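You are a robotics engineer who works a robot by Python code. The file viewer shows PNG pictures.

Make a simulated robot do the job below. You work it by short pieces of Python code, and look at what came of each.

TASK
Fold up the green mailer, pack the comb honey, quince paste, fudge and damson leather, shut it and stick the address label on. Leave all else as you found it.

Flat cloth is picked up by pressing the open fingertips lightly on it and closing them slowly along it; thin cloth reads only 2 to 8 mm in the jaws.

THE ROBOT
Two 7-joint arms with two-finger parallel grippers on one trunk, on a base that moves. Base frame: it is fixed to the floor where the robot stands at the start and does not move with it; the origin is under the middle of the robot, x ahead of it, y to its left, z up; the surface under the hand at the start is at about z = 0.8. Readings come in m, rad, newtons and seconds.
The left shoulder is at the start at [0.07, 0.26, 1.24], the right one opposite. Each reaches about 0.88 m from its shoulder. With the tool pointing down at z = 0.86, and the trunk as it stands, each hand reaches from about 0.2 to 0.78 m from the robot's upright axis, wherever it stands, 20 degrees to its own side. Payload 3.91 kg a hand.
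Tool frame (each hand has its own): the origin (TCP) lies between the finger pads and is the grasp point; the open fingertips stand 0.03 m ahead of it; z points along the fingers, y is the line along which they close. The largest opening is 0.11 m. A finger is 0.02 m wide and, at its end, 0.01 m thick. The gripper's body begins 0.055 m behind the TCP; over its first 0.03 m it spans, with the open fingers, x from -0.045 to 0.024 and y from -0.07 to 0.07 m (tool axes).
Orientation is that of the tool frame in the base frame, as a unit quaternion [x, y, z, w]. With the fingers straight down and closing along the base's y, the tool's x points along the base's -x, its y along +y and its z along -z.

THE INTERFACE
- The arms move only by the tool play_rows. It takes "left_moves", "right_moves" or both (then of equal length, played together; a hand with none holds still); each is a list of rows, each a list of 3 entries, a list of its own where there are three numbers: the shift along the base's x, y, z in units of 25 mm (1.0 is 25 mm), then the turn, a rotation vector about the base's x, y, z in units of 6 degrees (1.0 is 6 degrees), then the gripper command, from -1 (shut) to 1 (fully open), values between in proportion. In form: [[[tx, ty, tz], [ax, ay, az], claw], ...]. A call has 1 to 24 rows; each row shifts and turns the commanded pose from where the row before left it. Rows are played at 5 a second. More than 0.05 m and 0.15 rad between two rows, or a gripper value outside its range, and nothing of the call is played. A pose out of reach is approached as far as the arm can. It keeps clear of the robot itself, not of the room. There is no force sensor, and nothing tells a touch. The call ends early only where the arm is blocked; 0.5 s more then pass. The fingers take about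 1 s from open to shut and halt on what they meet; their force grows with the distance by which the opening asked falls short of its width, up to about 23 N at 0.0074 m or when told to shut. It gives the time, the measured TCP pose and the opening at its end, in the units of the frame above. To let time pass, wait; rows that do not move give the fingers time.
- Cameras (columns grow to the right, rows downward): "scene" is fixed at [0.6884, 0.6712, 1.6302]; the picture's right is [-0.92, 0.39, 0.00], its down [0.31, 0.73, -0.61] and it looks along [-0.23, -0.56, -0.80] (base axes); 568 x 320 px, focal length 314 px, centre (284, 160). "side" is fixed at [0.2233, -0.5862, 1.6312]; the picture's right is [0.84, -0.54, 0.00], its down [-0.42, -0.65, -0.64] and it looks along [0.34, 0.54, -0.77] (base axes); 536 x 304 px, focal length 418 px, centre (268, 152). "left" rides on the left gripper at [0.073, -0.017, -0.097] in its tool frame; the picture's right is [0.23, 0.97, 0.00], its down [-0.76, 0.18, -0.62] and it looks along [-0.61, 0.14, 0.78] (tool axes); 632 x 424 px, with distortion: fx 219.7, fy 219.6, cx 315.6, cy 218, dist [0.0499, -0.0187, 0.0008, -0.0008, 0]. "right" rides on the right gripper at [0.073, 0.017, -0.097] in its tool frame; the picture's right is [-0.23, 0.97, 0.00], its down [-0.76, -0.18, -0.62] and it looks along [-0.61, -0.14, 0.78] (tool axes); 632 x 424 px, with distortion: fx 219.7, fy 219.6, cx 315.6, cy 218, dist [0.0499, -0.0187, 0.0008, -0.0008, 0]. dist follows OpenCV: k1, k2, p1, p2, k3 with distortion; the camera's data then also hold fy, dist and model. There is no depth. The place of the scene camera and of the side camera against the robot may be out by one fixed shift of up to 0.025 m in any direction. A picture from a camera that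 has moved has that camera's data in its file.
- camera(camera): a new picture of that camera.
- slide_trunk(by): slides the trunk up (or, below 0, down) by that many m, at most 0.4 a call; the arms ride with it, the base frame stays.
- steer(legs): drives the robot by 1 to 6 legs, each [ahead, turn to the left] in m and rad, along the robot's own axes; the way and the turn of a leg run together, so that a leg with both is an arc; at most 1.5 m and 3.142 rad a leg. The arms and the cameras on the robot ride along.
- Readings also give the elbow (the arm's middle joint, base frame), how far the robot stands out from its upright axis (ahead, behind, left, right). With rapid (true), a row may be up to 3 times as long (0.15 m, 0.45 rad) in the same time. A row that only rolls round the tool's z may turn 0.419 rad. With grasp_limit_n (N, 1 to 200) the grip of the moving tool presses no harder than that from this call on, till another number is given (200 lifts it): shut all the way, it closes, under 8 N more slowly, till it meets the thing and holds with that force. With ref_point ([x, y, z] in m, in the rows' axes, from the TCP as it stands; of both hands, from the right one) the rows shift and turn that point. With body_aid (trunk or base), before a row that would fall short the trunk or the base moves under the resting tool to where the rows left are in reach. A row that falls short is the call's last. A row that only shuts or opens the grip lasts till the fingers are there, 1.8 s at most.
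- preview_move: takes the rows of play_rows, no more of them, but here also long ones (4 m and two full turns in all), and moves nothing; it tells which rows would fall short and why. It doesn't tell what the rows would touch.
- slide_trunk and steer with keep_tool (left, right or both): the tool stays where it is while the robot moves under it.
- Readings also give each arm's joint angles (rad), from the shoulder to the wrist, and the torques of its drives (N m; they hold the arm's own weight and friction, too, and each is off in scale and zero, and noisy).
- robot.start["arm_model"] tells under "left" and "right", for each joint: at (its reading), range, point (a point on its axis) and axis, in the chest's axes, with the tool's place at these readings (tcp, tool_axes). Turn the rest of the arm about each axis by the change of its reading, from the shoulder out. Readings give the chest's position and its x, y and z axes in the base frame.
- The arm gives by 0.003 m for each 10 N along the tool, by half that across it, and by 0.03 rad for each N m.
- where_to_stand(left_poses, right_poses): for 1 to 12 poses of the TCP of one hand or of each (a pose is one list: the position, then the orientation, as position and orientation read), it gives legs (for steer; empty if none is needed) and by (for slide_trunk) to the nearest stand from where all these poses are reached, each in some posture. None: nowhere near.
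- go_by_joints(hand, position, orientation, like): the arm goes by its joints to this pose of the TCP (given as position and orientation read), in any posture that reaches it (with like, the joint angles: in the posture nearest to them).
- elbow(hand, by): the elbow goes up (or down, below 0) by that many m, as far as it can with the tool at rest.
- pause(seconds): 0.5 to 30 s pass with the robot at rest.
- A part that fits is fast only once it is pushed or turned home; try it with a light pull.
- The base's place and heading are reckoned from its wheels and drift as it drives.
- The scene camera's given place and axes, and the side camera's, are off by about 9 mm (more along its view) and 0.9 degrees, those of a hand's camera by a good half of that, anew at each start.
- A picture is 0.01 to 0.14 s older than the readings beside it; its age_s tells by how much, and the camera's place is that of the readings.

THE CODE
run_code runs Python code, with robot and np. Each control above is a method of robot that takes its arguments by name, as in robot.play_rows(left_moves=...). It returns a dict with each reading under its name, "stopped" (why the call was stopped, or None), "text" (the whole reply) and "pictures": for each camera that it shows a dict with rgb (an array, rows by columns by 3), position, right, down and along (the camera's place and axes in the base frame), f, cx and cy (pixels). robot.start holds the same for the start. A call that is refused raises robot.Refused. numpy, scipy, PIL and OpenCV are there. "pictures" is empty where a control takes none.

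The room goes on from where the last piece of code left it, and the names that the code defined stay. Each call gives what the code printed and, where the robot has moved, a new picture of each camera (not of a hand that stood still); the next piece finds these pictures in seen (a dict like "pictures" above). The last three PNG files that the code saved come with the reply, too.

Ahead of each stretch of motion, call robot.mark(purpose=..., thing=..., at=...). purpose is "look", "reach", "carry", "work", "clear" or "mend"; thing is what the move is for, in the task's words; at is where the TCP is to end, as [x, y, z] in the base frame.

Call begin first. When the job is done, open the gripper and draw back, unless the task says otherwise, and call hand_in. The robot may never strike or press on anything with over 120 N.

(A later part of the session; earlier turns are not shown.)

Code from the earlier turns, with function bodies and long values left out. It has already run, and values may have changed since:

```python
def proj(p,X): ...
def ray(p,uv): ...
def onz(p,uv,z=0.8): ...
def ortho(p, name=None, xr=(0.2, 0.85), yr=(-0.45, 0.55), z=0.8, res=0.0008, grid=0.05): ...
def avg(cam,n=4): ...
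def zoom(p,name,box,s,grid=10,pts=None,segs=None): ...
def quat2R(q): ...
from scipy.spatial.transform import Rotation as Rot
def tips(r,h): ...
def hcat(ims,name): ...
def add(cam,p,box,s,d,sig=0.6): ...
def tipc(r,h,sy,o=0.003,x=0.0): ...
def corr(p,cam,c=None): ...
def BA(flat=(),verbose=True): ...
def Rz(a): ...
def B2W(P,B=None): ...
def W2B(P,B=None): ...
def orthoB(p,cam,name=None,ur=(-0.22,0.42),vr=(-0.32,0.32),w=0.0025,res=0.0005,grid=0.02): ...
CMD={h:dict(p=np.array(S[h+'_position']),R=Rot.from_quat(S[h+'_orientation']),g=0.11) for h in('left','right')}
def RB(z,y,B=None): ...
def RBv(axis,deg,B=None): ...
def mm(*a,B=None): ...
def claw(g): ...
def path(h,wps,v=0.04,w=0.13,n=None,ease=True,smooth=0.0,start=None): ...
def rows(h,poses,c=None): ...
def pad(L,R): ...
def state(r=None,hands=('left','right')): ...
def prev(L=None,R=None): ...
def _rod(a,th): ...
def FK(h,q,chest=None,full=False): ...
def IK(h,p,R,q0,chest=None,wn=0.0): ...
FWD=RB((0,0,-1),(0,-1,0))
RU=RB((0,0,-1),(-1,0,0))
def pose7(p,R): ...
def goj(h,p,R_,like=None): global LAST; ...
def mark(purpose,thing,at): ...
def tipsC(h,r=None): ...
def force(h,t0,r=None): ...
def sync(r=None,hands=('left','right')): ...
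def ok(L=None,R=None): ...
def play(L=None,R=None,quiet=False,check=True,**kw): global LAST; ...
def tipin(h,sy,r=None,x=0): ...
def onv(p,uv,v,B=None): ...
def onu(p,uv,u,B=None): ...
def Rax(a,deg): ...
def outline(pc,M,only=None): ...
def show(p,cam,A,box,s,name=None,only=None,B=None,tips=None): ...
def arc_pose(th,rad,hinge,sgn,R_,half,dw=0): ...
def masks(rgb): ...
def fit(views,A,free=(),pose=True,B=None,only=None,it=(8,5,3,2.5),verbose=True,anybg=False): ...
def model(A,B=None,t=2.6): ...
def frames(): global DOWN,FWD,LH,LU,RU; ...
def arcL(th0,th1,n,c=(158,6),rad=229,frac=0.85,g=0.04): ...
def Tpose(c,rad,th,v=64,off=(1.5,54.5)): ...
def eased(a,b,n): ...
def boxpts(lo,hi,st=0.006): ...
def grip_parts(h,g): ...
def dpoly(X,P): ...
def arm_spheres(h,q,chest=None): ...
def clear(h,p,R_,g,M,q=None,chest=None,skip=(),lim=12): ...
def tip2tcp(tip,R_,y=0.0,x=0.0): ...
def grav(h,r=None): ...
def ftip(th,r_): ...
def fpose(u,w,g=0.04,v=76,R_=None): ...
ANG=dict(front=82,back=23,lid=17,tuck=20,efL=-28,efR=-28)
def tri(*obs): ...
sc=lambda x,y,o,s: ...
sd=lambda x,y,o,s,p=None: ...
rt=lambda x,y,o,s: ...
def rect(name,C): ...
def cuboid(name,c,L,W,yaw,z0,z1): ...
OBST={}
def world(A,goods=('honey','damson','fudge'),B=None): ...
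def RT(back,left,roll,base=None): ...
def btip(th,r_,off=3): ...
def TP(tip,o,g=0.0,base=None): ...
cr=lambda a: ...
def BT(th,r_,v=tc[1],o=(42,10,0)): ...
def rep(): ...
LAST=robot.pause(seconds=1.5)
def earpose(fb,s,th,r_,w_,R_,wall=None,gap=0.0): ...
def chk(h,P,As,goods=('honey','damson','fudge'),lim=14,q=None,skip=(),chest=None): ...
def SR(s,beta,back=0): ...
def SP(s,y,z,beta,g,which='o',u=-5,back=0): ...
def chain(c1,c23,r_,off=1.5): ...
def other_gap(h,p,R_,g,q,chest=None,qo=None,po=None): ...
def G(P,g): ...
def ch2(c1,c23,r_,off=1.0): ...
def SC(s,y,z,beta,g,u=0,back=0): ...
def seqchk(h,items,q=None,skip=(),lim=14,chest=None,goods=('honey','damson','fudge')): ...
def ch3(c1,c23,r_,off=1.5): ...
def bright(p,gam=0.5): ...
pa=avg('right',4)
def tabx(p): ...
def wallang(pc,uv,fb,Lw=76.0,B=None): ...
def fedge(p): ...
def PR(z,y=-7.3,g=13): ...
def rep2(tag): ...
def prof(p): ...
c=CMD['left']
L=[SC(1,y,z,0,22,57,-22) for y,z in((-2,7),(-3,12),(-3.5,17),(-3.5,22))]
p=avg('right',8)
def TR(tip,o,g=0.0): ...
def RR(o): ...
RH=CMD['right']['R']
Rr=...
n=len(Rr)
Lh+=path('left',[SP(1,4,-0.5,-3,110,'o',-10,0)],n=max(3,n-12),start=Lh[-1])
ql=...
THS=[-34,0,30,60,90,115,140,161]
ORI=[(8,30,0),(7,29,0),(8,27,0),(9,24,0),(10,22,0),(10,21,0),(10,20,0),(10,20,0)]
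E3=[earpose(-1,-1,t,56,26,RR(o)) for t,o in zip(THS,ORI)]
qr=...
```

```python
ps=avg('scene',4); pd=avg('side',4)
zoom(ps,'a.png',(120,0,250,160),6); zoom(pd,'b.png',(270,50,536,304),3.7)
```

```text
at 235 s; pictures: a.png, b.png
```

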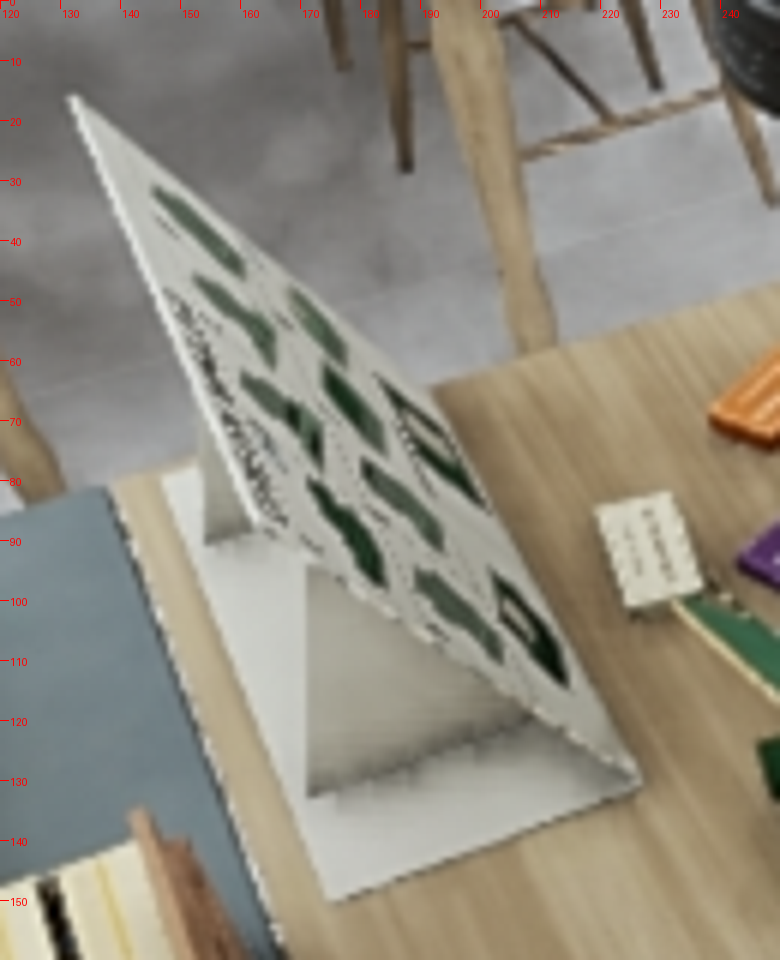

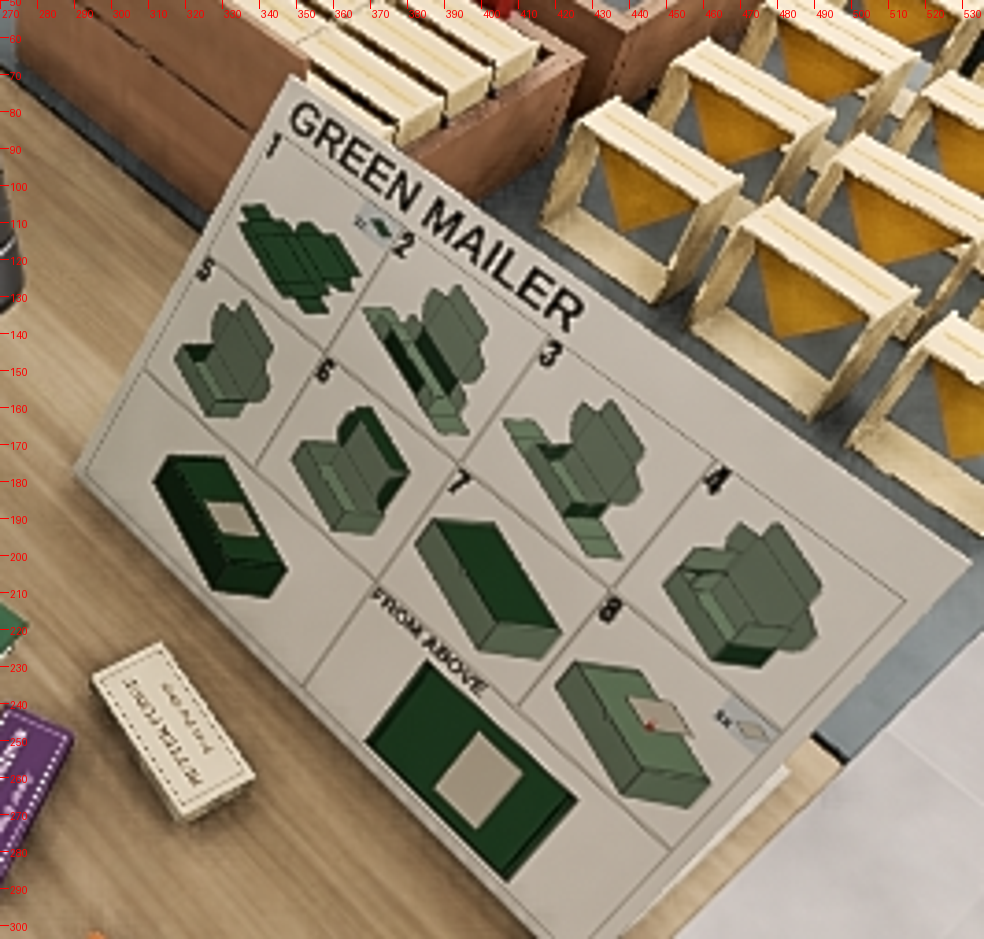

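```python
def T2(a,b):
    r=tri(('scene',ps,a),('side',pd,b)); print(r); return np.array(r[0] if isinstance(r,tuple) else r)
cTL=T2((162.5,87.5),(348.5,70)); cTR=T2((131.5,15.5),(533,202)); cBL=T2((227,130),(290.5,177.5))
card=np.array([cTL,cTR,cBL+cTR-cTL,cBL]); OBST['card']=card; print((W2B(card)*1000).round())
def RRo(back,right,cam):  # cam: direction of the hand camera in the box frame, degrees from +u
    return RBv((1,0,0),right)*RBv((0,1,0),back)*RBv((0,0,1),cam)*FWD
def TR(tip,o,g=0.0):
    R_=RRo(*o); return (tip2tcp(mm(*tip),R_),R_,g)
Rr=path('right',[(mm(-38,-64,62),RH,0.07),TR((-62,-112,96),(3,8,140),0.02),TR((-128,-178,100),(8,24,100),0),TR((-146,-182,62),(9,30,88),0),TR((-143,-172,26),(9,31,80),0)],v=0.028,w=0.14,smooth=0.6)
n=len(Rr); print(n)
ql=LAST['left_joint angles']; qr=LAST['right_joint angles']
for i in range(max(len(Lh),n)):
    a=Lh[min(i,len(Lh)-1)]; b=Rr[min(i,n-1)]
    ql,e1,m1,_=IK('left',a[0],a[1],ql); qr,e2,m2,_=IK('right',b[0],b[1],qr)
    print(i,qr.round(2),'gap',other_gap('left',*a,ql,None,qr,b),clear('right',*b,world(ANG),qr,lim=10))
ORI=[(8,30,76),(7,29,70),(8,27,66),(9,24,63),(10,22,60),(10,21,58),(8,20,56),(6,20,55)]
E3=[earpose(-1,-1,t,56,26,RRo(*o)) for t,o in zip(THS,ORI)]
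for t,b in zip(THS,E3):
    qr,e2,m2,_=IK('right',b[0],b[1],qr); print(t,qr.round(2),'gap',other_gap('left',*Lh[-1],ql,None,qr,b),clear('right',*b,world(dict(ANG,efR=t)),qr,lim=14,skip=[('f+','efR'),('f-','efR')]))
TH4=[-44,-10,30,60,90,115,140,162]
OR4=[(2,40,-90),(2,39,-90),(2,36,-90),(0,32,-90),(-5,29,-90),(-10,26,-90),(-14,23,-90),(-16,22,-90)]
tr=[TR((-18,-190,32),(6,20,20)),TR((55,-215,32),(4,32,-35)),TR((128,-212,30),(2,38,-75)),TR((153,-186,27),(2,40,-90)),TR((148,-163,25),(2,40,-90))]
E4=[earpose(1,-1,t,56,24,RRo(*o)) for t,o in zip(TH4,OR4)]
for t,b in zip([-40]*5+TH4,tr+E4):
    qr,e2,m2,_=IK('right',b[0],b[1],qr); print(t,qr.round(2),'gap',other_gap('left',*Lh[-1],ql,None,qr,b),clear('right',*b,world(dict(ANG,efR=86,ebR=t),('damson','fudge','quince')),qr,lim=22))
```

```text
(array([ 0.74699313, -0.07394908,  1.06306737]), np.float64(0.3297976045008298))
(array([ 0.78462562, -0.49170921,  1.06413254]), np.float64(0.09026055639700685))
(array([ 0.59783184, -0.09076803,  0.80570925]), np.float64(0.4392656426853544))
[[ 330. -272.  263.]
 [ 229. -679.  264.]
 [  82. -646.    7.]
 [ 184. -239.    6.]]
15
0 [ 1.47 -0.2  -2.23  1.84 -0.98 -0.26 -2.87] gap 12 [(5, 'f+', 'base'), (5, 'f-', 'base'), (7, 'f+', 'table'), (7, 'f-', 'table')]
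1 [ 1.51 -0.17 -2.18  1.91 -1.02 -0.25 -2.83] gap 25 []
2 [ 1.52 -0.1  -2.12  1.98 -1.04 -0.24 -2.72] gap 50 []
3 [ 1.54 -0.03 -2.1   2.05 -1.03 -0.23 -2.6 ] gap 78 []
4 [ 1.57  0.04 -2.08  2.11 -1.01 -0.21 -2.49] gap 104 []
5 [ 1.59  0.11 -2.07  2.17 -0.99 -0.21 -2.38] gap 114 []
6 [ 1.58  0.2  -2.06  2.21 -0.97 -0.19 -2.32] gap 117 []
7 [ 1.55  0.28 -2.04  2.24 -0.96 -0.18 -2.27] gap 118 []
8 [ 1.52  0.38 -2.03  2.26 -0.94 -0.17 -2.22] gap 120 []
9 [ 1.49  0.47 -2.01  2.29 -0.93 -0.16 -2.17] gap 125 []
10 [ 1.46  0.57 -1.99  2.31 -0.91 -0.15 -2.14] gap 131 []
11 [ 1.38  0.66 -1.96  2.29 -0.9  -0.14 -2.13] gap 140 []
12 [ 1.26  0.72 -1.92  2.23 -0.87 -0.12 -2.15] gap 151 []
13 [ 1.18  0.71 -1.89  2.16 -0.86 -0.13 -2.13] gap 153 [(3, 'f+', 'efR')]
14 [ 1.14  0.7  -1.88  2.13 -0.85 -0.14 -2.11] gap 154 [(1, 'f+', 'efR')]
15 [ 1.14  0.7  -1.88  2.13 -0.85 -0.14 -2.11] gap 152 [(1, 'f+', 'efR')]
16 [ 1.14  0.7  -1.88  2.13 -0.85 -0.14 -2.11] gap 152 [(1, 'f+', 'efR')]
-34 [ 1.16  0.65 -1.89  2.09 -0.85 -0.15 -2.02] gap 142 []
0 [ 1.21  0.64 -1.89  2.02 -0.85 -0.09 -1.93] gap 150 []
30 [ 1.27  0.57 -1.92  1.95 -0.86 -0.03 -1.83] gap 147 []
60 [ 1.33  0.45 -1.96  1.87 -0.88  0.   -1.7 ] gap 129 []
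90 [ 1.35  0.34 -1.97  1.82 -0.9   0.02 -1.57] gap 103 []
115 [ 1.35  0.27 -1.98  1.82 -0.9  -0.01 -1.47] gap 82 []
140 [ 1.33  0.23 -1.97  1.88 -0.9  -0.12 -1.34] gap 63 []
161 [ 1.31  0.22 -1.97  1.95 -0.91 -0.21 -1.27] gap 52 []
-40 [ 1.37  0.46 -1.97  1.85 -0.9  -0.03 -0.95] gap 155 []
-40 [ 1.32  0.49 -1.9   1.52 -0.82  0.28 -0.29] gap 216 []
-40 [ 1.3   0.36 -1.89  1.15 -0.79  0.53  0.28] gap 239 [(22, 'f-', 'ebR')]
-40 [ 1.28  0.25 -1.9   1.   -0.78  0.61  0.53] gap 230 [(2, 'body', 'card'), (12, 'f+', 'ebR'), (20, 'f-', 'table'), (20, 'f+', 'table'), (20, 'f-', 'ebR')]
-40 [ 1.27  0.24 -1.88  1.05 -0.77  0.55  0.57] gap 209 [(1, 'f+', 'ebR'), (13, 'body', 'card'), (13, 'body', 'dR'), (15, 'f-', 'ebR'), (18, 'f-', 'table'), (18, 'f+', 'table')]
-44 [ 1.25  0.28 -1.85  1.15 -0.76  0.48  0.6 ] gap 193 [(0, 'f+', 'ebR'), (0, 'f-', 'ebR'), (8, 'body', 'dR'), (13, 'f-', 'table'), (13, 'f+', 'table')]
-10 [ 1.25  0.38 -1.85  1.3  -0.76  0.41  0.61] gap 197 [(0, 'f+', 'ebR'), (4, 'f-', 'ebR'), (15, 'f-', 'table'), (15, 'f+', 'table'), (19, 'f+', 'oR')]
30 [ 1.26  0.46 -1.84  1.5  -0.77  0.26  0.68] gap 184 [(1, 'f+', 'ebR'), (8, 'f-', 'ebR'), (17, 'f-', 'oR'), (17, 'f+', 'oR'), (19, 'f-', 'table'), (19, 'f+', 'table')]
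60 [ 1.25  0.48 -1.84  1.67 -0.78  0.07  0.78] gap 164 [(2, 'f+', 'ebR'), (5, 'f-', 'ebR'), (20, 'f+', 'oR'), (20, 'f-', 'oR'), (22, 'f+', 'table'), (22, 'f-', 'table'), (22, 'body', 'dR')]
90 [ 1.22  0.47 -1.82  1.82 -0.77 -0.16  0.87] gap 133 [(2, 'f+', 'ebR'), (2, 'f-', 'ebR'), (21, 'f+', 'oR'), (21, 'f+', 'efR'), (21, 'f-', 'oR')]
115 [ 1.2   0.42 -1.82  1.89 -0.77 -0.36  0.95] gap 104 [(1, 'f-', 'ebR'), (4, 'f+', 'ebR'), (16, 'f+', 'efR'), (21, 'f+', 'base'), (22, 'f-', 'base')]
140 [ 1.19  0.34 -1.83  1.89 -0.79 -0.5   1.01] gap 75 [(1, 'f-', 'ebR'), (6, 'f+', 'ebR'), (7, 'body', 'efR'), (20, 'f+', 'base'), (21, 'f-', 'base'), (22, 'f+', 'table')]
162 [ 1.19  0.28 -1.82  1.84 -0.8  -0.53  1.02] gap 59 [(1, 'f-', 'ebR'), (7, 'f+', 'ebR'), (8, 'body', 'efR'), (13, 'body', 'dR'), (17, 'body', 'lid'), (18, 'f+', 'base'), (20, 'f-', 'back'), (20, 'f-', 'base'), (20, 'f+', 'table'), (22, 'f-', 'table')]
at 235 s; pictures: none, as the robot has not moved
```

```python
Lh[-1]=SP(1,4,0.3,-3,110,'o',-10,0)
Lh=Lh[:12]+path('left',[SP(1,4,0.3,-3,110,'o',-10,0)],n=3,start=Lh[11])
mark('reach','green mailer: right front ear',Rr[-1][0])
r=play(L=Lh,R=Rr); print(tipin('left',1),tipin('left',-1))
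R2=path('right',E3,v=0.022,w=0.1,smooth=0.5)
mark('work','green mailer: right front ear',R2[-1][0])
r=play(R=R2+[R2[-1]]*3)
ps=avg('scene'); pr=avg('right'); pl=avg('left')
A=dict(ANG,efR=158)
show(ps,'scene',A,(230,70,380,200),6,'a.png',tips='right')
show(pr,'right',A,(0,0,632,424),1.6,'b.png')
show(pl,'left',A,(0,0,632,424),1.6,'c.png')
```

```text
every row is in reach
t 239.4
left B [-8.7 72.9 34.3] errB [ 1.3 -1.1  6.9] rot [-1.87 -0.19 -0.21] w 109.2 q [ 1.35  0.22 -2.17  2.13 -1.13 -0.51  0.62] elb [0.43 0.32 1.19]
right B [-138.  -187.5   50.6] errB [ 0.3 -0.2 -0.8] rot [-0.09 -0.31 -0.22] w 0.0 q [ 1.19  0.69 -1.97  2.13 -0.78 -0.14 -2.11] elb [ 0.35 -0.48  1.17]
[-8.76375116 18.95041949  3.22877488] [ -8.38481246 128.1285067    5.38323087]
every row is in reach
t 243.1
left B [-8.7 72.9 34.3] errB [ 1.3 -1.1  6.9] rot [-1.87 -0.19 -0.21] w 109.4 q [ 1.35  0.22 -2.17  2.13 -1.13 -0.51  0.62] elb [0.43 0.32 1.19]
right B [-49.7 -85.2  55.3] errB [ 1.9 -1.4 -1.1] rot [-0.08 -0.07 -0.22] w 0.0 q [ 1.25  0.24 -1.88  1.94 -0.99 -0.24 -1.3 ] elb [ 0.43 -0.32  1.16]
at 243 s; pictures: scene, right, left, side, a.png, b.png, c.png
```

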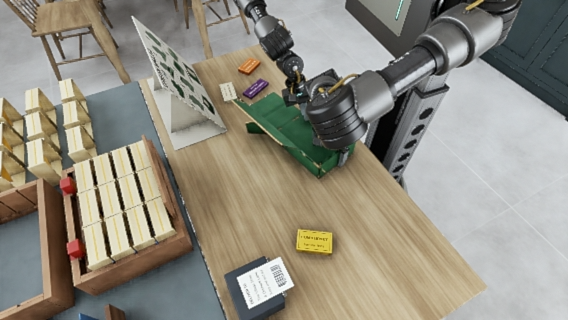

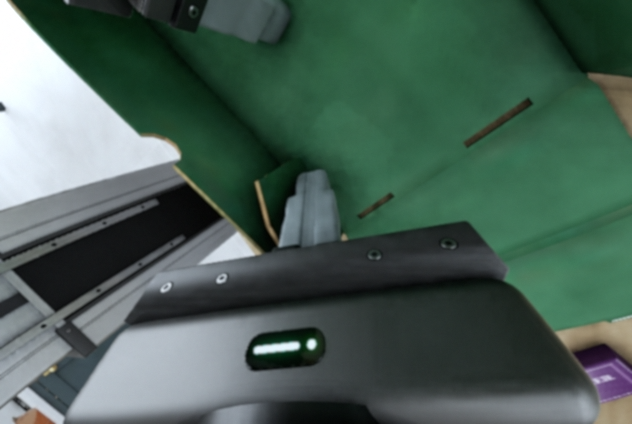

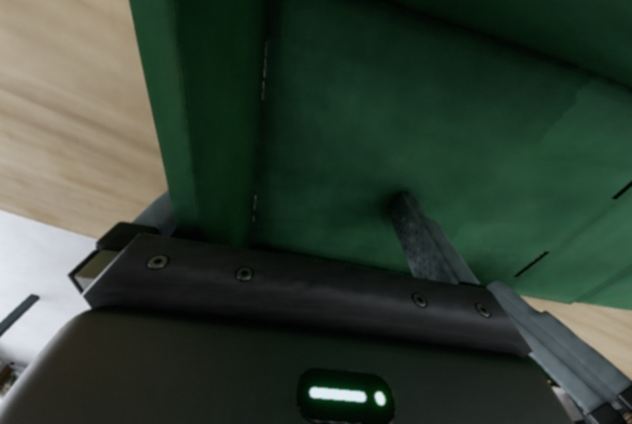

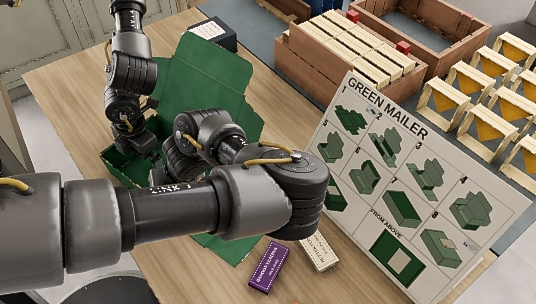

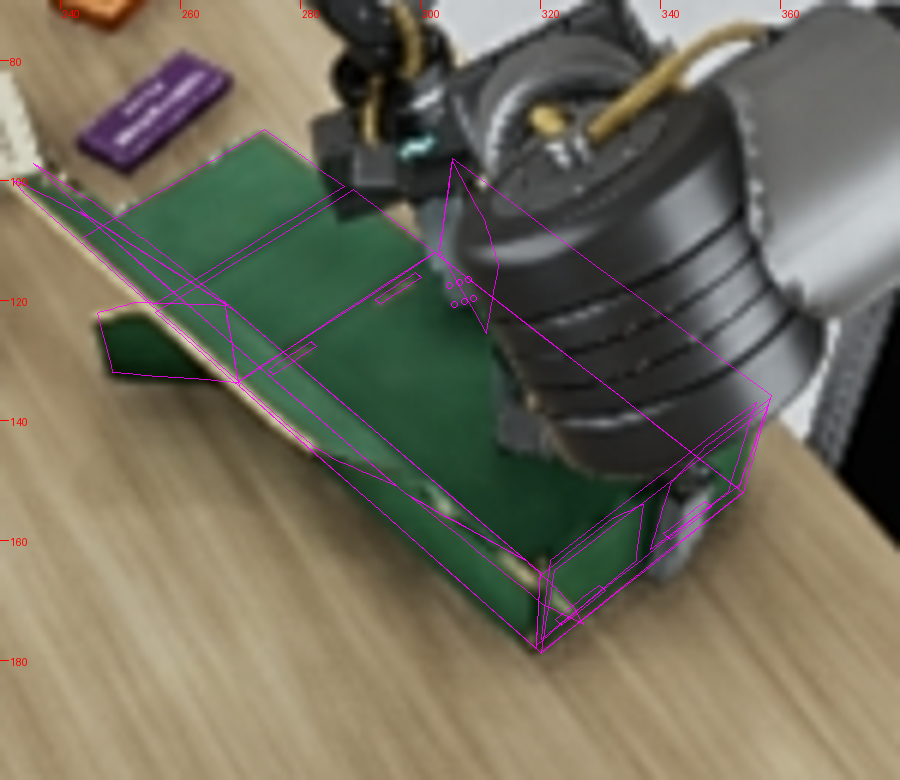

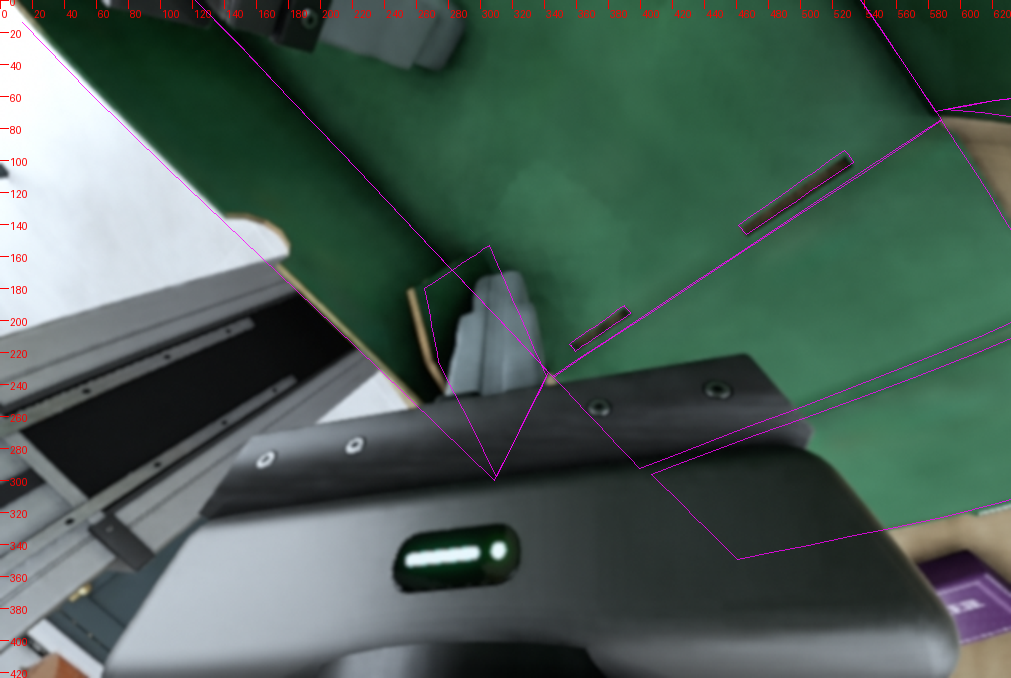

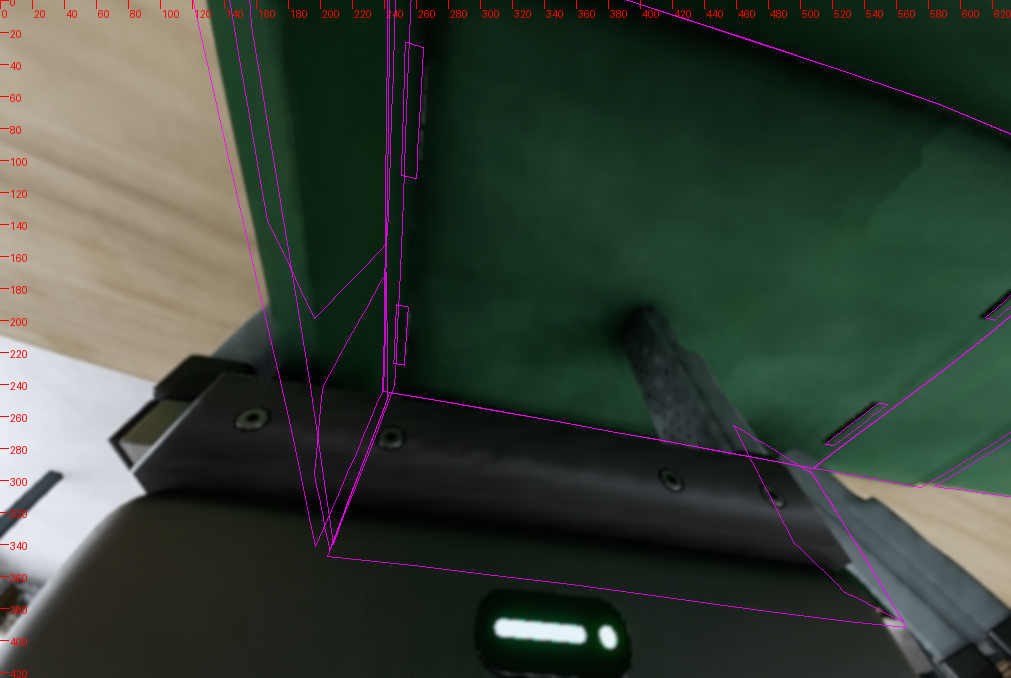

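```python
rel=[earpose(-1,-1,t,r_,26,RRo(*o)) for t,r_,o in [(135,57,(6,20,45)),(105,59,(6,20,32)),(78,62,(5,21,18))]]
tr=[TR((-12,-188,32),(4,24,-8)),TR((58,-213,32),(0,32,-50)),TR((120,-214,30),(-5,38,-80)),TR((144,-191,27),(-6,40,-88)),TR((143,-167,25),(-5,40,-88))]
OR4=[(-3,41,-88),(0,39,-88),(2,36,-88),(0,32,-88),(-4,29,-88),(-8,26,-88),(-11,23,-88),(-14,22,-88)]
TH4=[-44,-10,30,60,90,115,140,161]
E4=[earpose(1,-1,t,56,26,RRo(*o)) for t,o in zip(TH4,OR4)]
R1=path('right',rel+tr,v=0.026,w=0.14,smooth=0.4); R2=path('right',E4,v=0.021,w=0.1,smooth=0.4,start=R1[-1]); print(len(R1),len(R2))
qr=LAST['right_joint angles']
for b in R1[4:]+R2[:3]:
    qr,e2,m2,_=IK('right',b[0],b[1],qr); c_=clear('right',*b,world(dict(ANG,efR=86),('damson','fudge','quince')),qr,lim=16,skip=[('f+','table'),('f-','table')])
    if c_: print((W2B(b[0]+b[1].apply([0,0,.03]))*1000).round(),c_)
assert ok(None,R1+R2)
```

```text
21 12
[ -25. -143.   31.] [(6, 'f-', 'efR'), (12, 'f+', 'efR')]
[ 134. -200.   28.] [(12, 'f+', 'ebR'), (12, 'f-', 'ebR')]
[ 144. -179.   26.] [(1, 'f+', 'ebR'), (8, 'f-', 'ebR')]
[ 143. -167.   25.] [(0, 'f+', 'ebR'), (5, 'f-', 'ebR'), (16, 'body', 'dR')]
[ 135. -160.   23.] [(0, 'f+', 'ebR'), (0, 'f-', 'ebR'), (12, 'body', 'dR'), (16, 'f+', 'table')]
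[ 118. -164.   23.] [(0, 'f-', 'ebR'), (0, 'f+', 'ebR'), (14, 'body', 'dR'), (15, 'f+', 'table'), (16, 'f-', 'table')]
[ 101. -175.   24.] [(10, 'f-', 'ebR'), (16, 'f+', 'ebR')]
every row is in reach
at 243 s; pictures: scene, side
```

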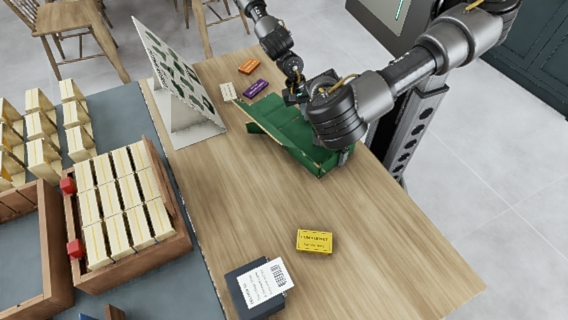

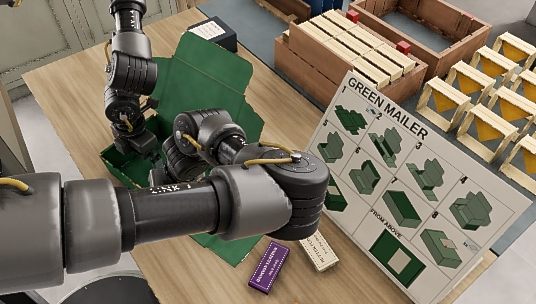

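```python
mark('reach','green mailer: right rear ear',R1[-1][0])
r=play(R=R1,quiet=True,check=False)
mark('work','green mailer: right rear ear',R2[-1][0])
r=play(R=R2+[R2[-1]]*4,check=False)
ps=avg('scene'); pr=avg('right')
A=dict(ANG,efR=86,ebR=160)
show(ps,'scene',A,(230,70,380,200),6,'a.png',tips='right')
show(pr,'right',A,(0,0,632,424),1.6,'b.png')
```

```text
STOPPED stopped in row 12 (right hand): the arm was blocked; the commanded pose is now the measured one
time: 250.7
left_position: [0.3071, 0.1542, 0.8328]
left_orientation: [0.988, 0.155, 0.0, 0.0]
left_gripper_width: 0.1102
left_joint angles: [1.347, 0.264, -2.178, 2.178, -1.121, -0.548, 0.595]
left_joint torques: [14.76, -1.0, 6.22, 3.81, 0.19, -0.03, -0.04]
left_elbow: [0.4274, 0.3374, 1.1915]
right_position: [0.4208, -0.0269, 0.8562]
right_orientation: [0.804, -0.558, -0.111, -0.174]
right_gripper_width: 0.0064
right_joint angles: [1.033, 0.377, -1.497, 1.81, -1.105, -0.419, 0.846]
right_joint torques: [24.46, 0.02, 11.01, 3.7, 1.03, -0.1, 0.06]
right_elbow: [0.3861, -0.3694, 1.1059]
right joints allow a turn about the tool's z of: [2.269, -4.189]
trunk travel left (down, up): [-0.803, 0.137]
robot x, y, heading: [0.0002, 0.0039, -0.0]
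stands out: [0.509, 0.284, 0.413, 0.429]
chest position: [0.0007, 0.0018, 1.2928]
chest axes: [[1.0, 0.002, -0.0009], [-0.002, 1.0, -0.0014], [0.0009, 0.0014, 1.0]]
stopped in row 12 (right hand): the arm was blocked; the commanded pose is now the measured one
left B [-10.   88.3  32.8] errB [ 0.  14.3  5.4] rot [-3.    0.04 -1.37] w 110.2 q [ 1.35  0.26 -2.18  2.18 -1.12 -0.55  0.6 ] elb [0.43 0.34 1.19]
right B [  37.8 -120.1   56.2] errB [-10.4 -35.9   0.9] rot [0.15 4.76 2.95] w 6.4 q [ 1.03  0.38 -1.5   1.81 -1.1  -0.42  0.85] elb [ 0.39 -0.37  1.11]
Traceback (most recent call last):
  File "code123", line 5, in <module>
    r=play(R=R2+[R2[-1]]*4,check=False)
  File "code19", line 20, in play
    print('STOPPED',r['stopped']); print(r['text']); state(r); raise RuntimeError('stopped')
                                                               ^^^^^^^^^^^^^^^^^^^^^^^^^^^^^
RuntimeError: stopped
at 251 s; pictures: scene, right, left, side
```

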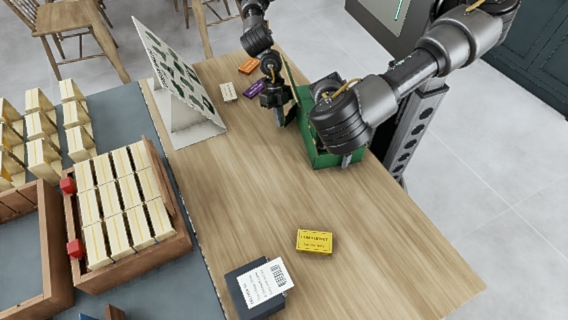

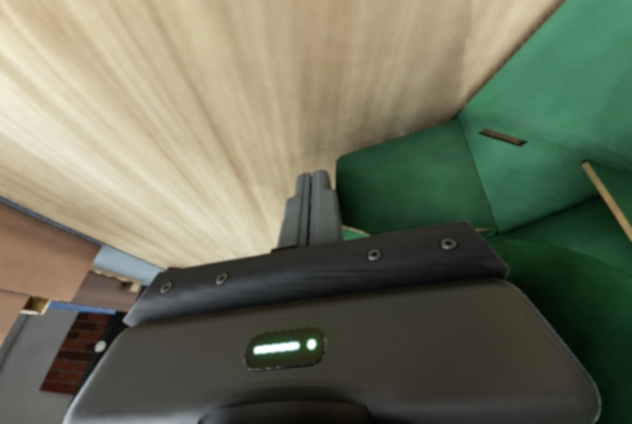

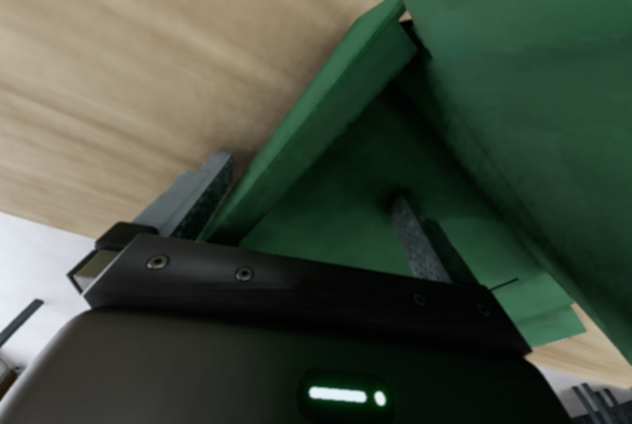

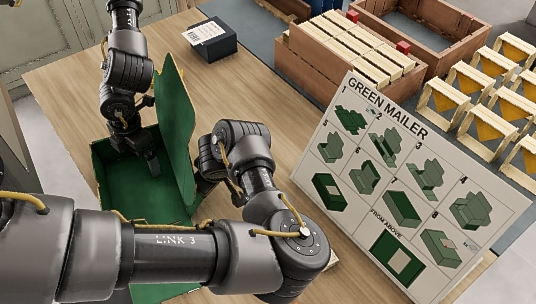

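```python
sync()
ps=avg('scene',4); pd=avg('side',4); pr=avg('right',4); pl=avg('left',4)
zoom(ps,'a.png',(230,30,400,190),6); zoom(pd,'b.png',(70,30,300,304),3.7); zoom(bright(pr,0.75),'c.png',(260,80,632,320),2.7)
print(LAST['right_joint torques'],LAST['left_joint torques'])
```

```text
[24.46, 0.02, 11.01, 3.7, 1.03, -0.1, 0.06] [14.76, -1.0, 6.22, 3.81, 0.19, -0.03, -0.04]
at 251 s; pictures: a.png, b.png, c.png
```

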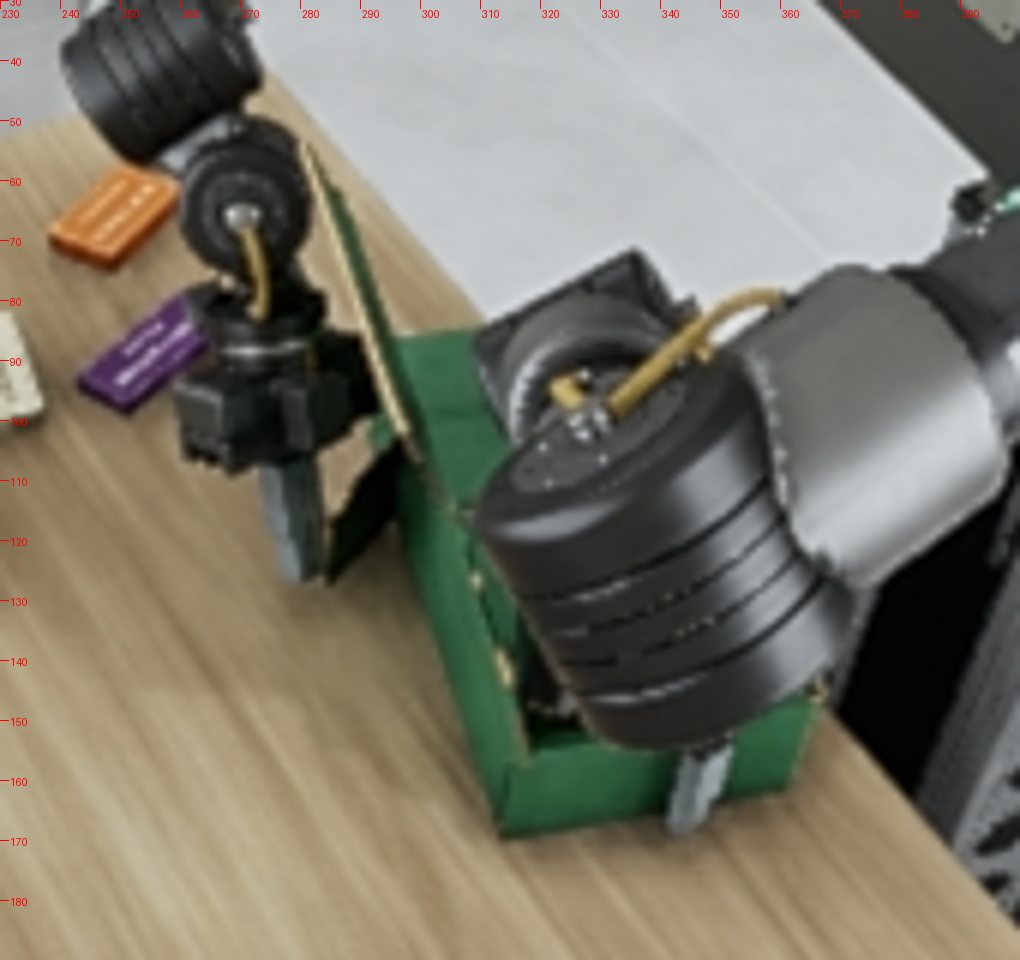

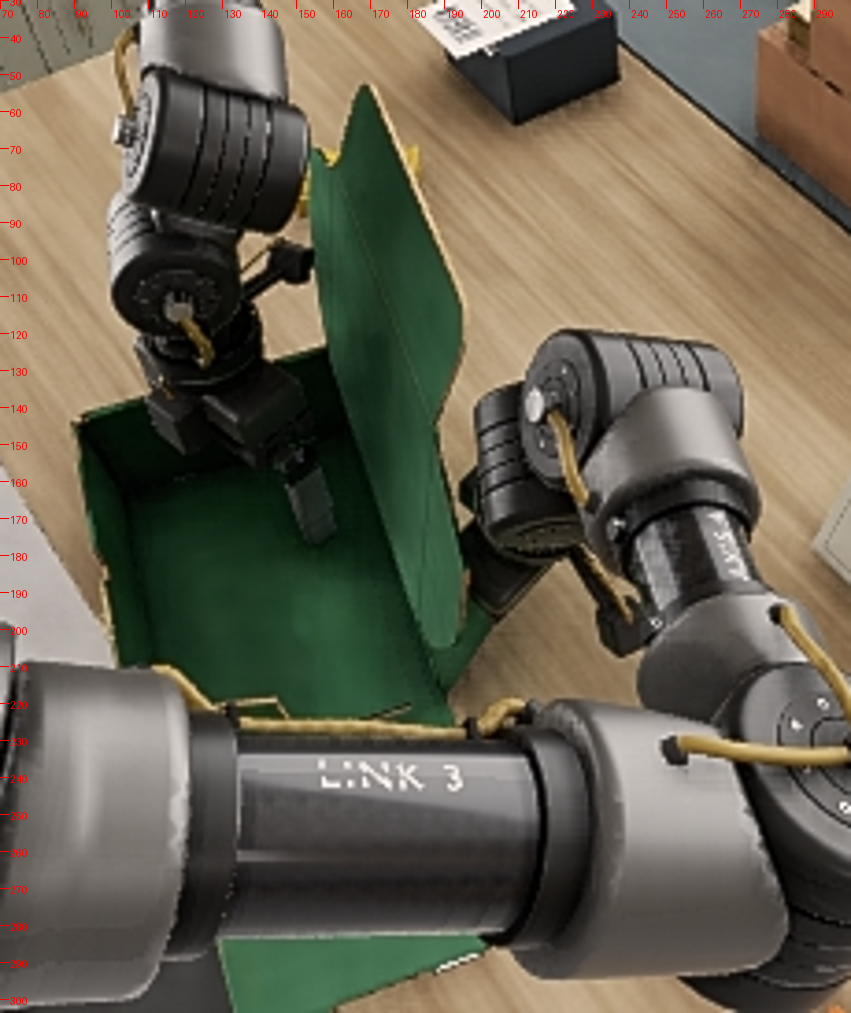

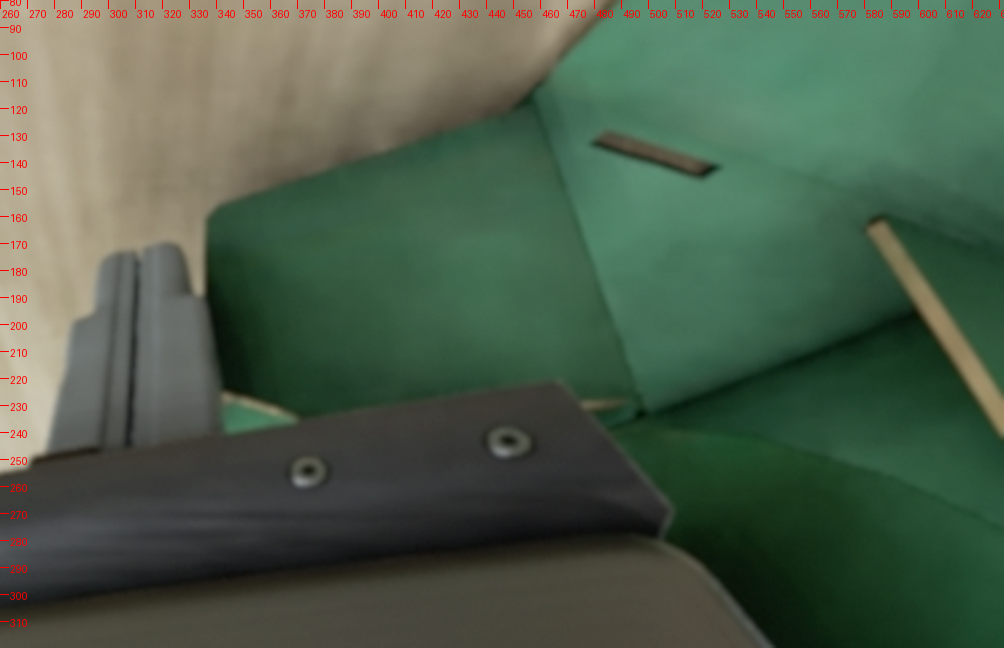

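```python
pcs=corr(ps,'scene'); pcd=corr(pd,'side'); pcr=corr(pr,'right'); pcl=corr(pl,'left')
A_=onz(pcs,(313.5,169.3),0.8); B_=onz(pcs,(361,161),0.8); print(A_,B_,np.linalg.norm(A_-B_))
d=A_-B_; a=np.arctan2(d[1],d[0]); c=(A_+B_)/2-Rz(a)@np.array([0,0.128,0]); c[2]=0.8
B0=dict(c=c,a=a); print(B0,np.degrees(a))
A=dict(ANG,efR=88,ebR=-75,back=88,lid=0,tuck=0)
a36,b36=fit([('scene',ps),('side',pd),('left',pl),('right',pr)],A,B=B0,only=['iR','oR','oL','back','front'],it=(10,6,4,3))
a36,_=fit([('scene',ps),('side',pd),('left',pl),('right',pr)],a36,B=b36,pose=False,free=['lid','tuck','dL','dR','ebR'],only=['lid','tuck','dL','dR','ebR'],it=(14,10,6,4),anybg=True)
show(ps,'scene',a36,(230,30,400,190),6,'a.png',B=b36); show(pd,'side',a36,(70,30,300,304),3.7,'b.png',B=b36); show(pr,'right',a36,(0,0,632,424),1.6,'c.png',B=b36)
for h in('left','right'):
    p=np.array(LAST[h+'_position']); R_=Rot.from_quat(LAST[h+'_orientation'])
    print(h,(W2B(tipsC(h),b36)*1000).round(0)[[0,2,4,6]].tolist(),clear(h,p,R_,LAST[h+'_gripper_width'],world(a36,B=b36),LAST[h+'_joint angles'],lim=15))
```

```text
[0.3833348 0.1772092 0.8      ] [0.22291431 0.20703766 0.8       ] 0.1631700580765417
{'c': array([0.27972539, 0.06628035, 0.8       ]), 'a': np.float64(-0.18383974540009518)} -10.533241518185044
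n [74, 43, 37, 6] rms 0.88 dx [1.9 3.9 0.1] sd [0.2 0.1 0.1] {'front': 85, 'back': 88, 'lid': 0, 'tuck': 0, 'efL': 90, 'efR': 88, 'dL': 0, 'dR': 0, 'ebL': 90, 'ebR': -75, 'oL': 90, 'iL': 180} [0.2823 0.0698 0.8   ] -10.43
n [6, 86, 0, 2] rms 1.47 dx [ -8.9  -9.8   2.9   3.5 -77.8] sd [0.2 0.6 0.9 0.9 1.1] {'front': 85, 'back': 88, 'lid': np.float64(-8.9), 'tuck': np.float64(-9.8), 'efL': 90, 'efR': 88, 'dL': np.float64(2.9), 'dR': np.float64(3.5), 'ebL': 90, 'ebR': np.float64(-152.8), 'oL': 90, 'iL': 180} [0.2823 0.0698 0.8   ] -10.43
left [[-26.0, 131.0, 3.0], [-8.0, 141.0, 3.0], [26.0, 34.0, 3.0], [44.0, 44.0, 3.0]] [(0, 'cam', 'dL'), (0, 'f+', 'base'), (2, 'f+', 'table'), (2, 'f-', 'table'), (2, 'J5', 'tuck'), (5, 'f-', 'oL'), (5, 'f-', 'base'), (7, 'J5', 'lid'), (8, 'f-', 'efL'), (10, 'body', 'oL'), (10, 'body', 'iL'), (10, 'body', 'efL'), (11, 'f-', 'iL')]
right [[150.0, -49.0, 33.0], [160.0, -64.0, 26.0], [144.0, -52.0, 32.0], [154.0, -67.0, 25.0]] [(0, 'body', 'lid'), (1, 'body', 'dR'), (6, 'J6', 'tuck'), (8, 'J6', 'dR'), (12, 'J6', 'lid'), (14, 'flange', 'dR'), (15, 'flange', 'lid')]
at 251 s; pictures: a.png, b.png, c.png
```

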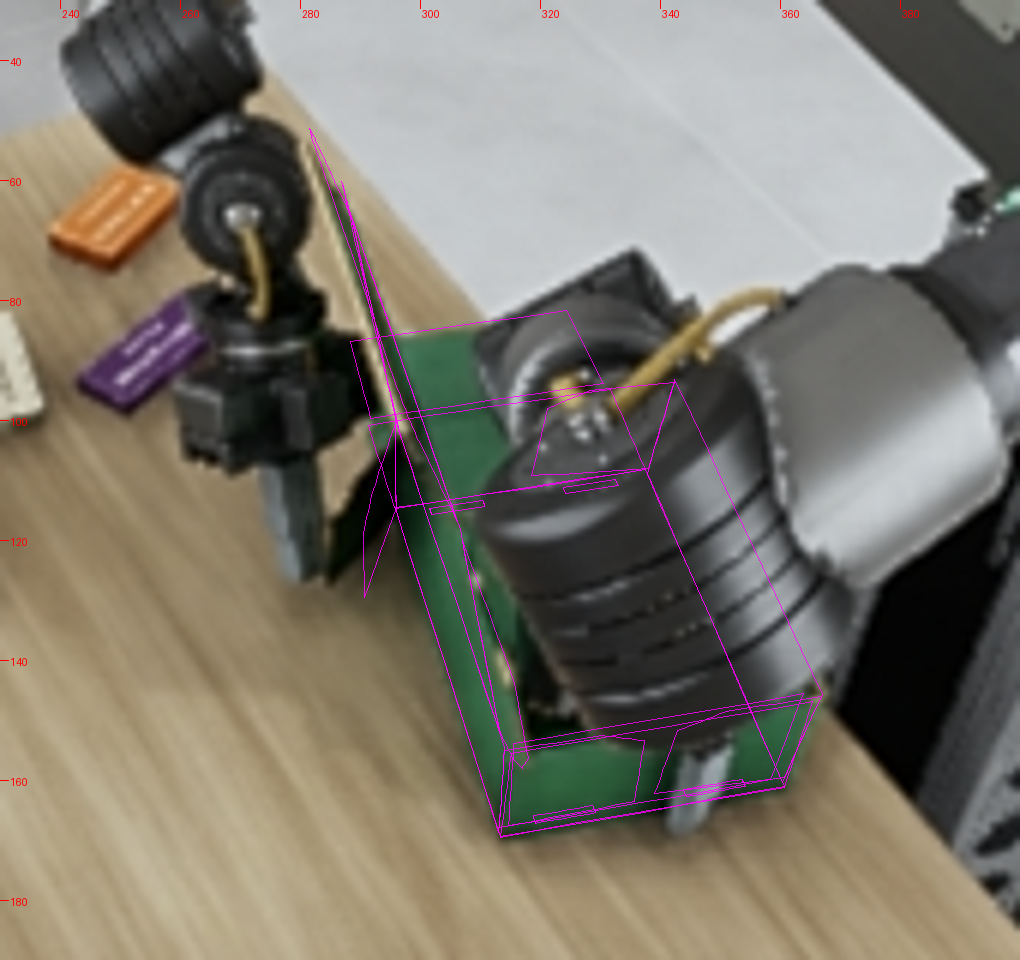

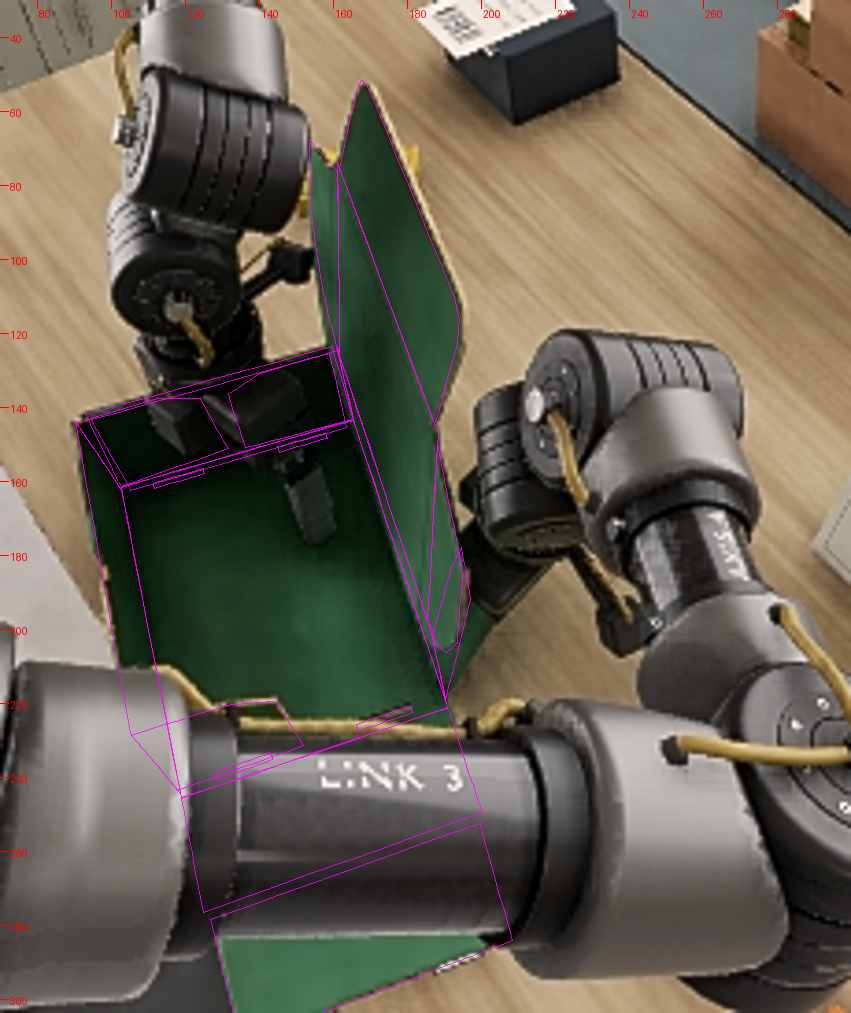

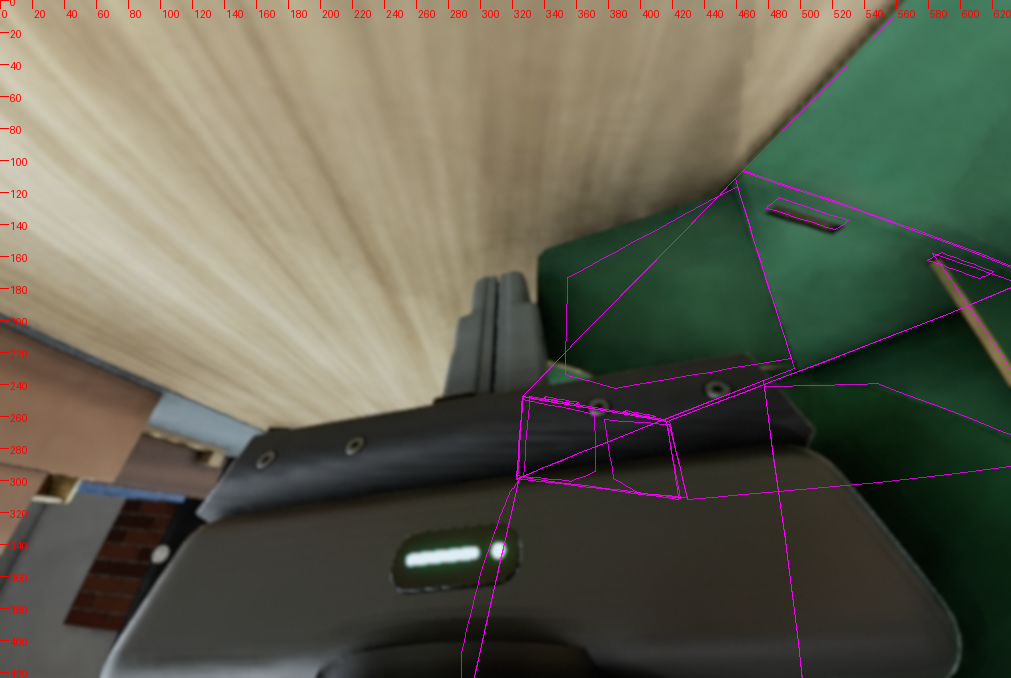

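```python
BOX=b36; frames()
ANG.update(efR=88,ebR=-68,back=86,lid=-29,tuck=-5,dL=2,dR=2)
OBST['card']=card
c=CMD['right']; zb=-c['R'].apply([0,0,1])@Rz(BOX['a']); xb=c['R'].apply([1,0,0])@Rz(BOX['a']); print(zb.round(2),xb.round(2))
wps=[TR((172,-54,30),(12,24,-56)),TR((182,-75,30),(30,18,-56)),TR((178,-100,30),(42,14,-56))]
R1=path('right',wps,v=0.016,w=0.09,smooth=0.5); print(len(R1))
qr=LAST['right_joint angles']
for b in R1:
    qr,e2,m2,_=IK('right',b[0],b[1],qr); print((W2B(b[0]+b[1].apply([0,0,.03]))*1000).round(),qr.round(2),round(e2*1000,1),clear('right',*b,world(ANG,('damson','fudge','quince')),qr,lim=18))
cl=CMD['left']
Lp=path('left',[(cl['p']-[0,0,0.007],cl['R'],0.11)],n=2)
mark('mend','green mailer: right rear ear',R1[-1][0])
r=play(L=Lp,R=R1)
ps=avg('scene',3); pd=avg('side',3); pr=avg('right',3); pl=avg('left',3)
a37,b37=fit([('scene',ps),('side',pd),('left',pl),('right',pr)],ANG,only=['iR','oR','oL','back','front'],it=(6,4,3))
a37,_=fit([('scene',ps),('side',pd),('left',pl),('right',pr)],a37,B=b37,pose=False,free=['lid','tuck','dL','dR'],only=['lid','tuck','dL','dR'],it=(10,6,4),anybg=True)
show(ps,'scene',a37,(210,30,400,190),5,'a.png',B=b37); show(pd,'side',a37,(70,30,320,304),3.5,'b.png',B=b37); show(pr,'right',a37,(0,0,632,424),1.6,'c.png',B=b37)
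```

```text
[ 0.06 -0.4   0.91] [ 0.5  -0.78 -0.37]
9
[157. -57.  29.] [ 1.27  0.34 -1.86  1.79 -0.81 -0.24  0.91] 0.0 [(-32, 'J6', 'tuck'), (-16, 'J6', 'lid'), (-14, 'J6', 'dR'), (0, 'body', 'lid'), (0, 'body', 'dR'), (1, 'flange', 'dR'), (1, 'flange', 'lid'), (2, 'flange', 'tuck'), (18, 'body', 'ebR')]
[168. -55.  30.] [ 1.29  0.33 -1.87  1.69 -0.81 -0.09  0.83] 0.0 [(-29, 'J6', 'tuck'), (0, 'flange', 'dR'), (0, 'body', 'dR'), (0, 'flange', 'lid'), (1, 'J6', 'lid'), (3, 'body', 'lid'), (3, 'flange', 'tuck'), (4, 'J6', 'dR')]
[174. -58.  30.] [ 1.31  0.31 -1.89  1.6  -0.82  0.07  0.78] 0.0 [(-9, 'J6', 'tuck'), (8, 'body', 'dR'), (12, 'flange', 'lid'), (13, 'flange', 'dR'), (13, 'flange', 'tuck'), (14, 'body', 'lid')]
[176. -63.  30.] [ 1.34  0.28 -1.92  1.51 -0.85  0.21  0.76] 0.0 [(11, 'J6', 'tuck')]
[179. -69.  30.] [ 1.35  0.24 -1.96  1.41 -0.88  0.36  0.72] 0.0 []
[181. -75.  30.] [ 1.36  0.19 -2.01  1.29 -0.91  0.51  0.67] 0.0 []
[180. -85.  30.] [ 1.37  0.15 -2.06  1.19 -0.95  0.65  0.62] 0.0 []
[179. -95.  30.] [ 1.37  0.09 -2.13  1.08 -0.99  0.8   0.55] 0.0 []
[ 178. -100.   30.] [ 1.36  0.06 -2.17  1.02 -1.01  0.89  0.51] 0.0 []
every row is in reach
t 253.3
left B [ 8.7 85.5 33.2] errB [-0.3 -2.   7.4] rot [-0.54 -0.55  0.36] w 109.3 q [ 1.34  0.27 -2.17  2.17 -1.11 -0.56  0.58] elb [0.43 0.34 1.19]
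right B [ 198.5 -109.    53. ] errB [ 0.4 -3.6  1.4] rot [ 0.14 -0.73 -0.84] w 0.0 q [ 1.29  0.08 -1.96  0.93 -1.26  0.74  0.34] elb [ 0.43 -0.26  1.18]
n [48, 47, 29, 22] rms 0.75 dx [-1.1  0.2  0.4] sd [0.2 0.1 0.1] {'front': 85, 'back': 86, 'lid': -29, 'tuck': -5, 'efL': 90, 'efR': 88, 'dL': 2, 'dR': 2, 'ebL': 90, 'ebR': -68, 'oL': 90, 'iL': 180} [0.2813 0.0702 0.8   ] -10.06
n [51, 9, 0, 3] rms 1.55 dx [ 11.6 -17.4   9.    7.2] sd [0.3 2.  0.9 1. ] {'front': 85, 'back': 86, 'lid': np.float64(-17.4), 'tuck': np.float64(-22.4), 'efL': 90, 'efR': 88, 'dL': np.float64(11.0), 'dR': np.float64(9.2), 'ebL': 90, 'ebR': -68, 'oL': 90, 'iL': 180} [0.2813 0.0702 0.8   ] -10.06
at 253 s; pictures: scene, right, side, a.png, b.png, c.png
```

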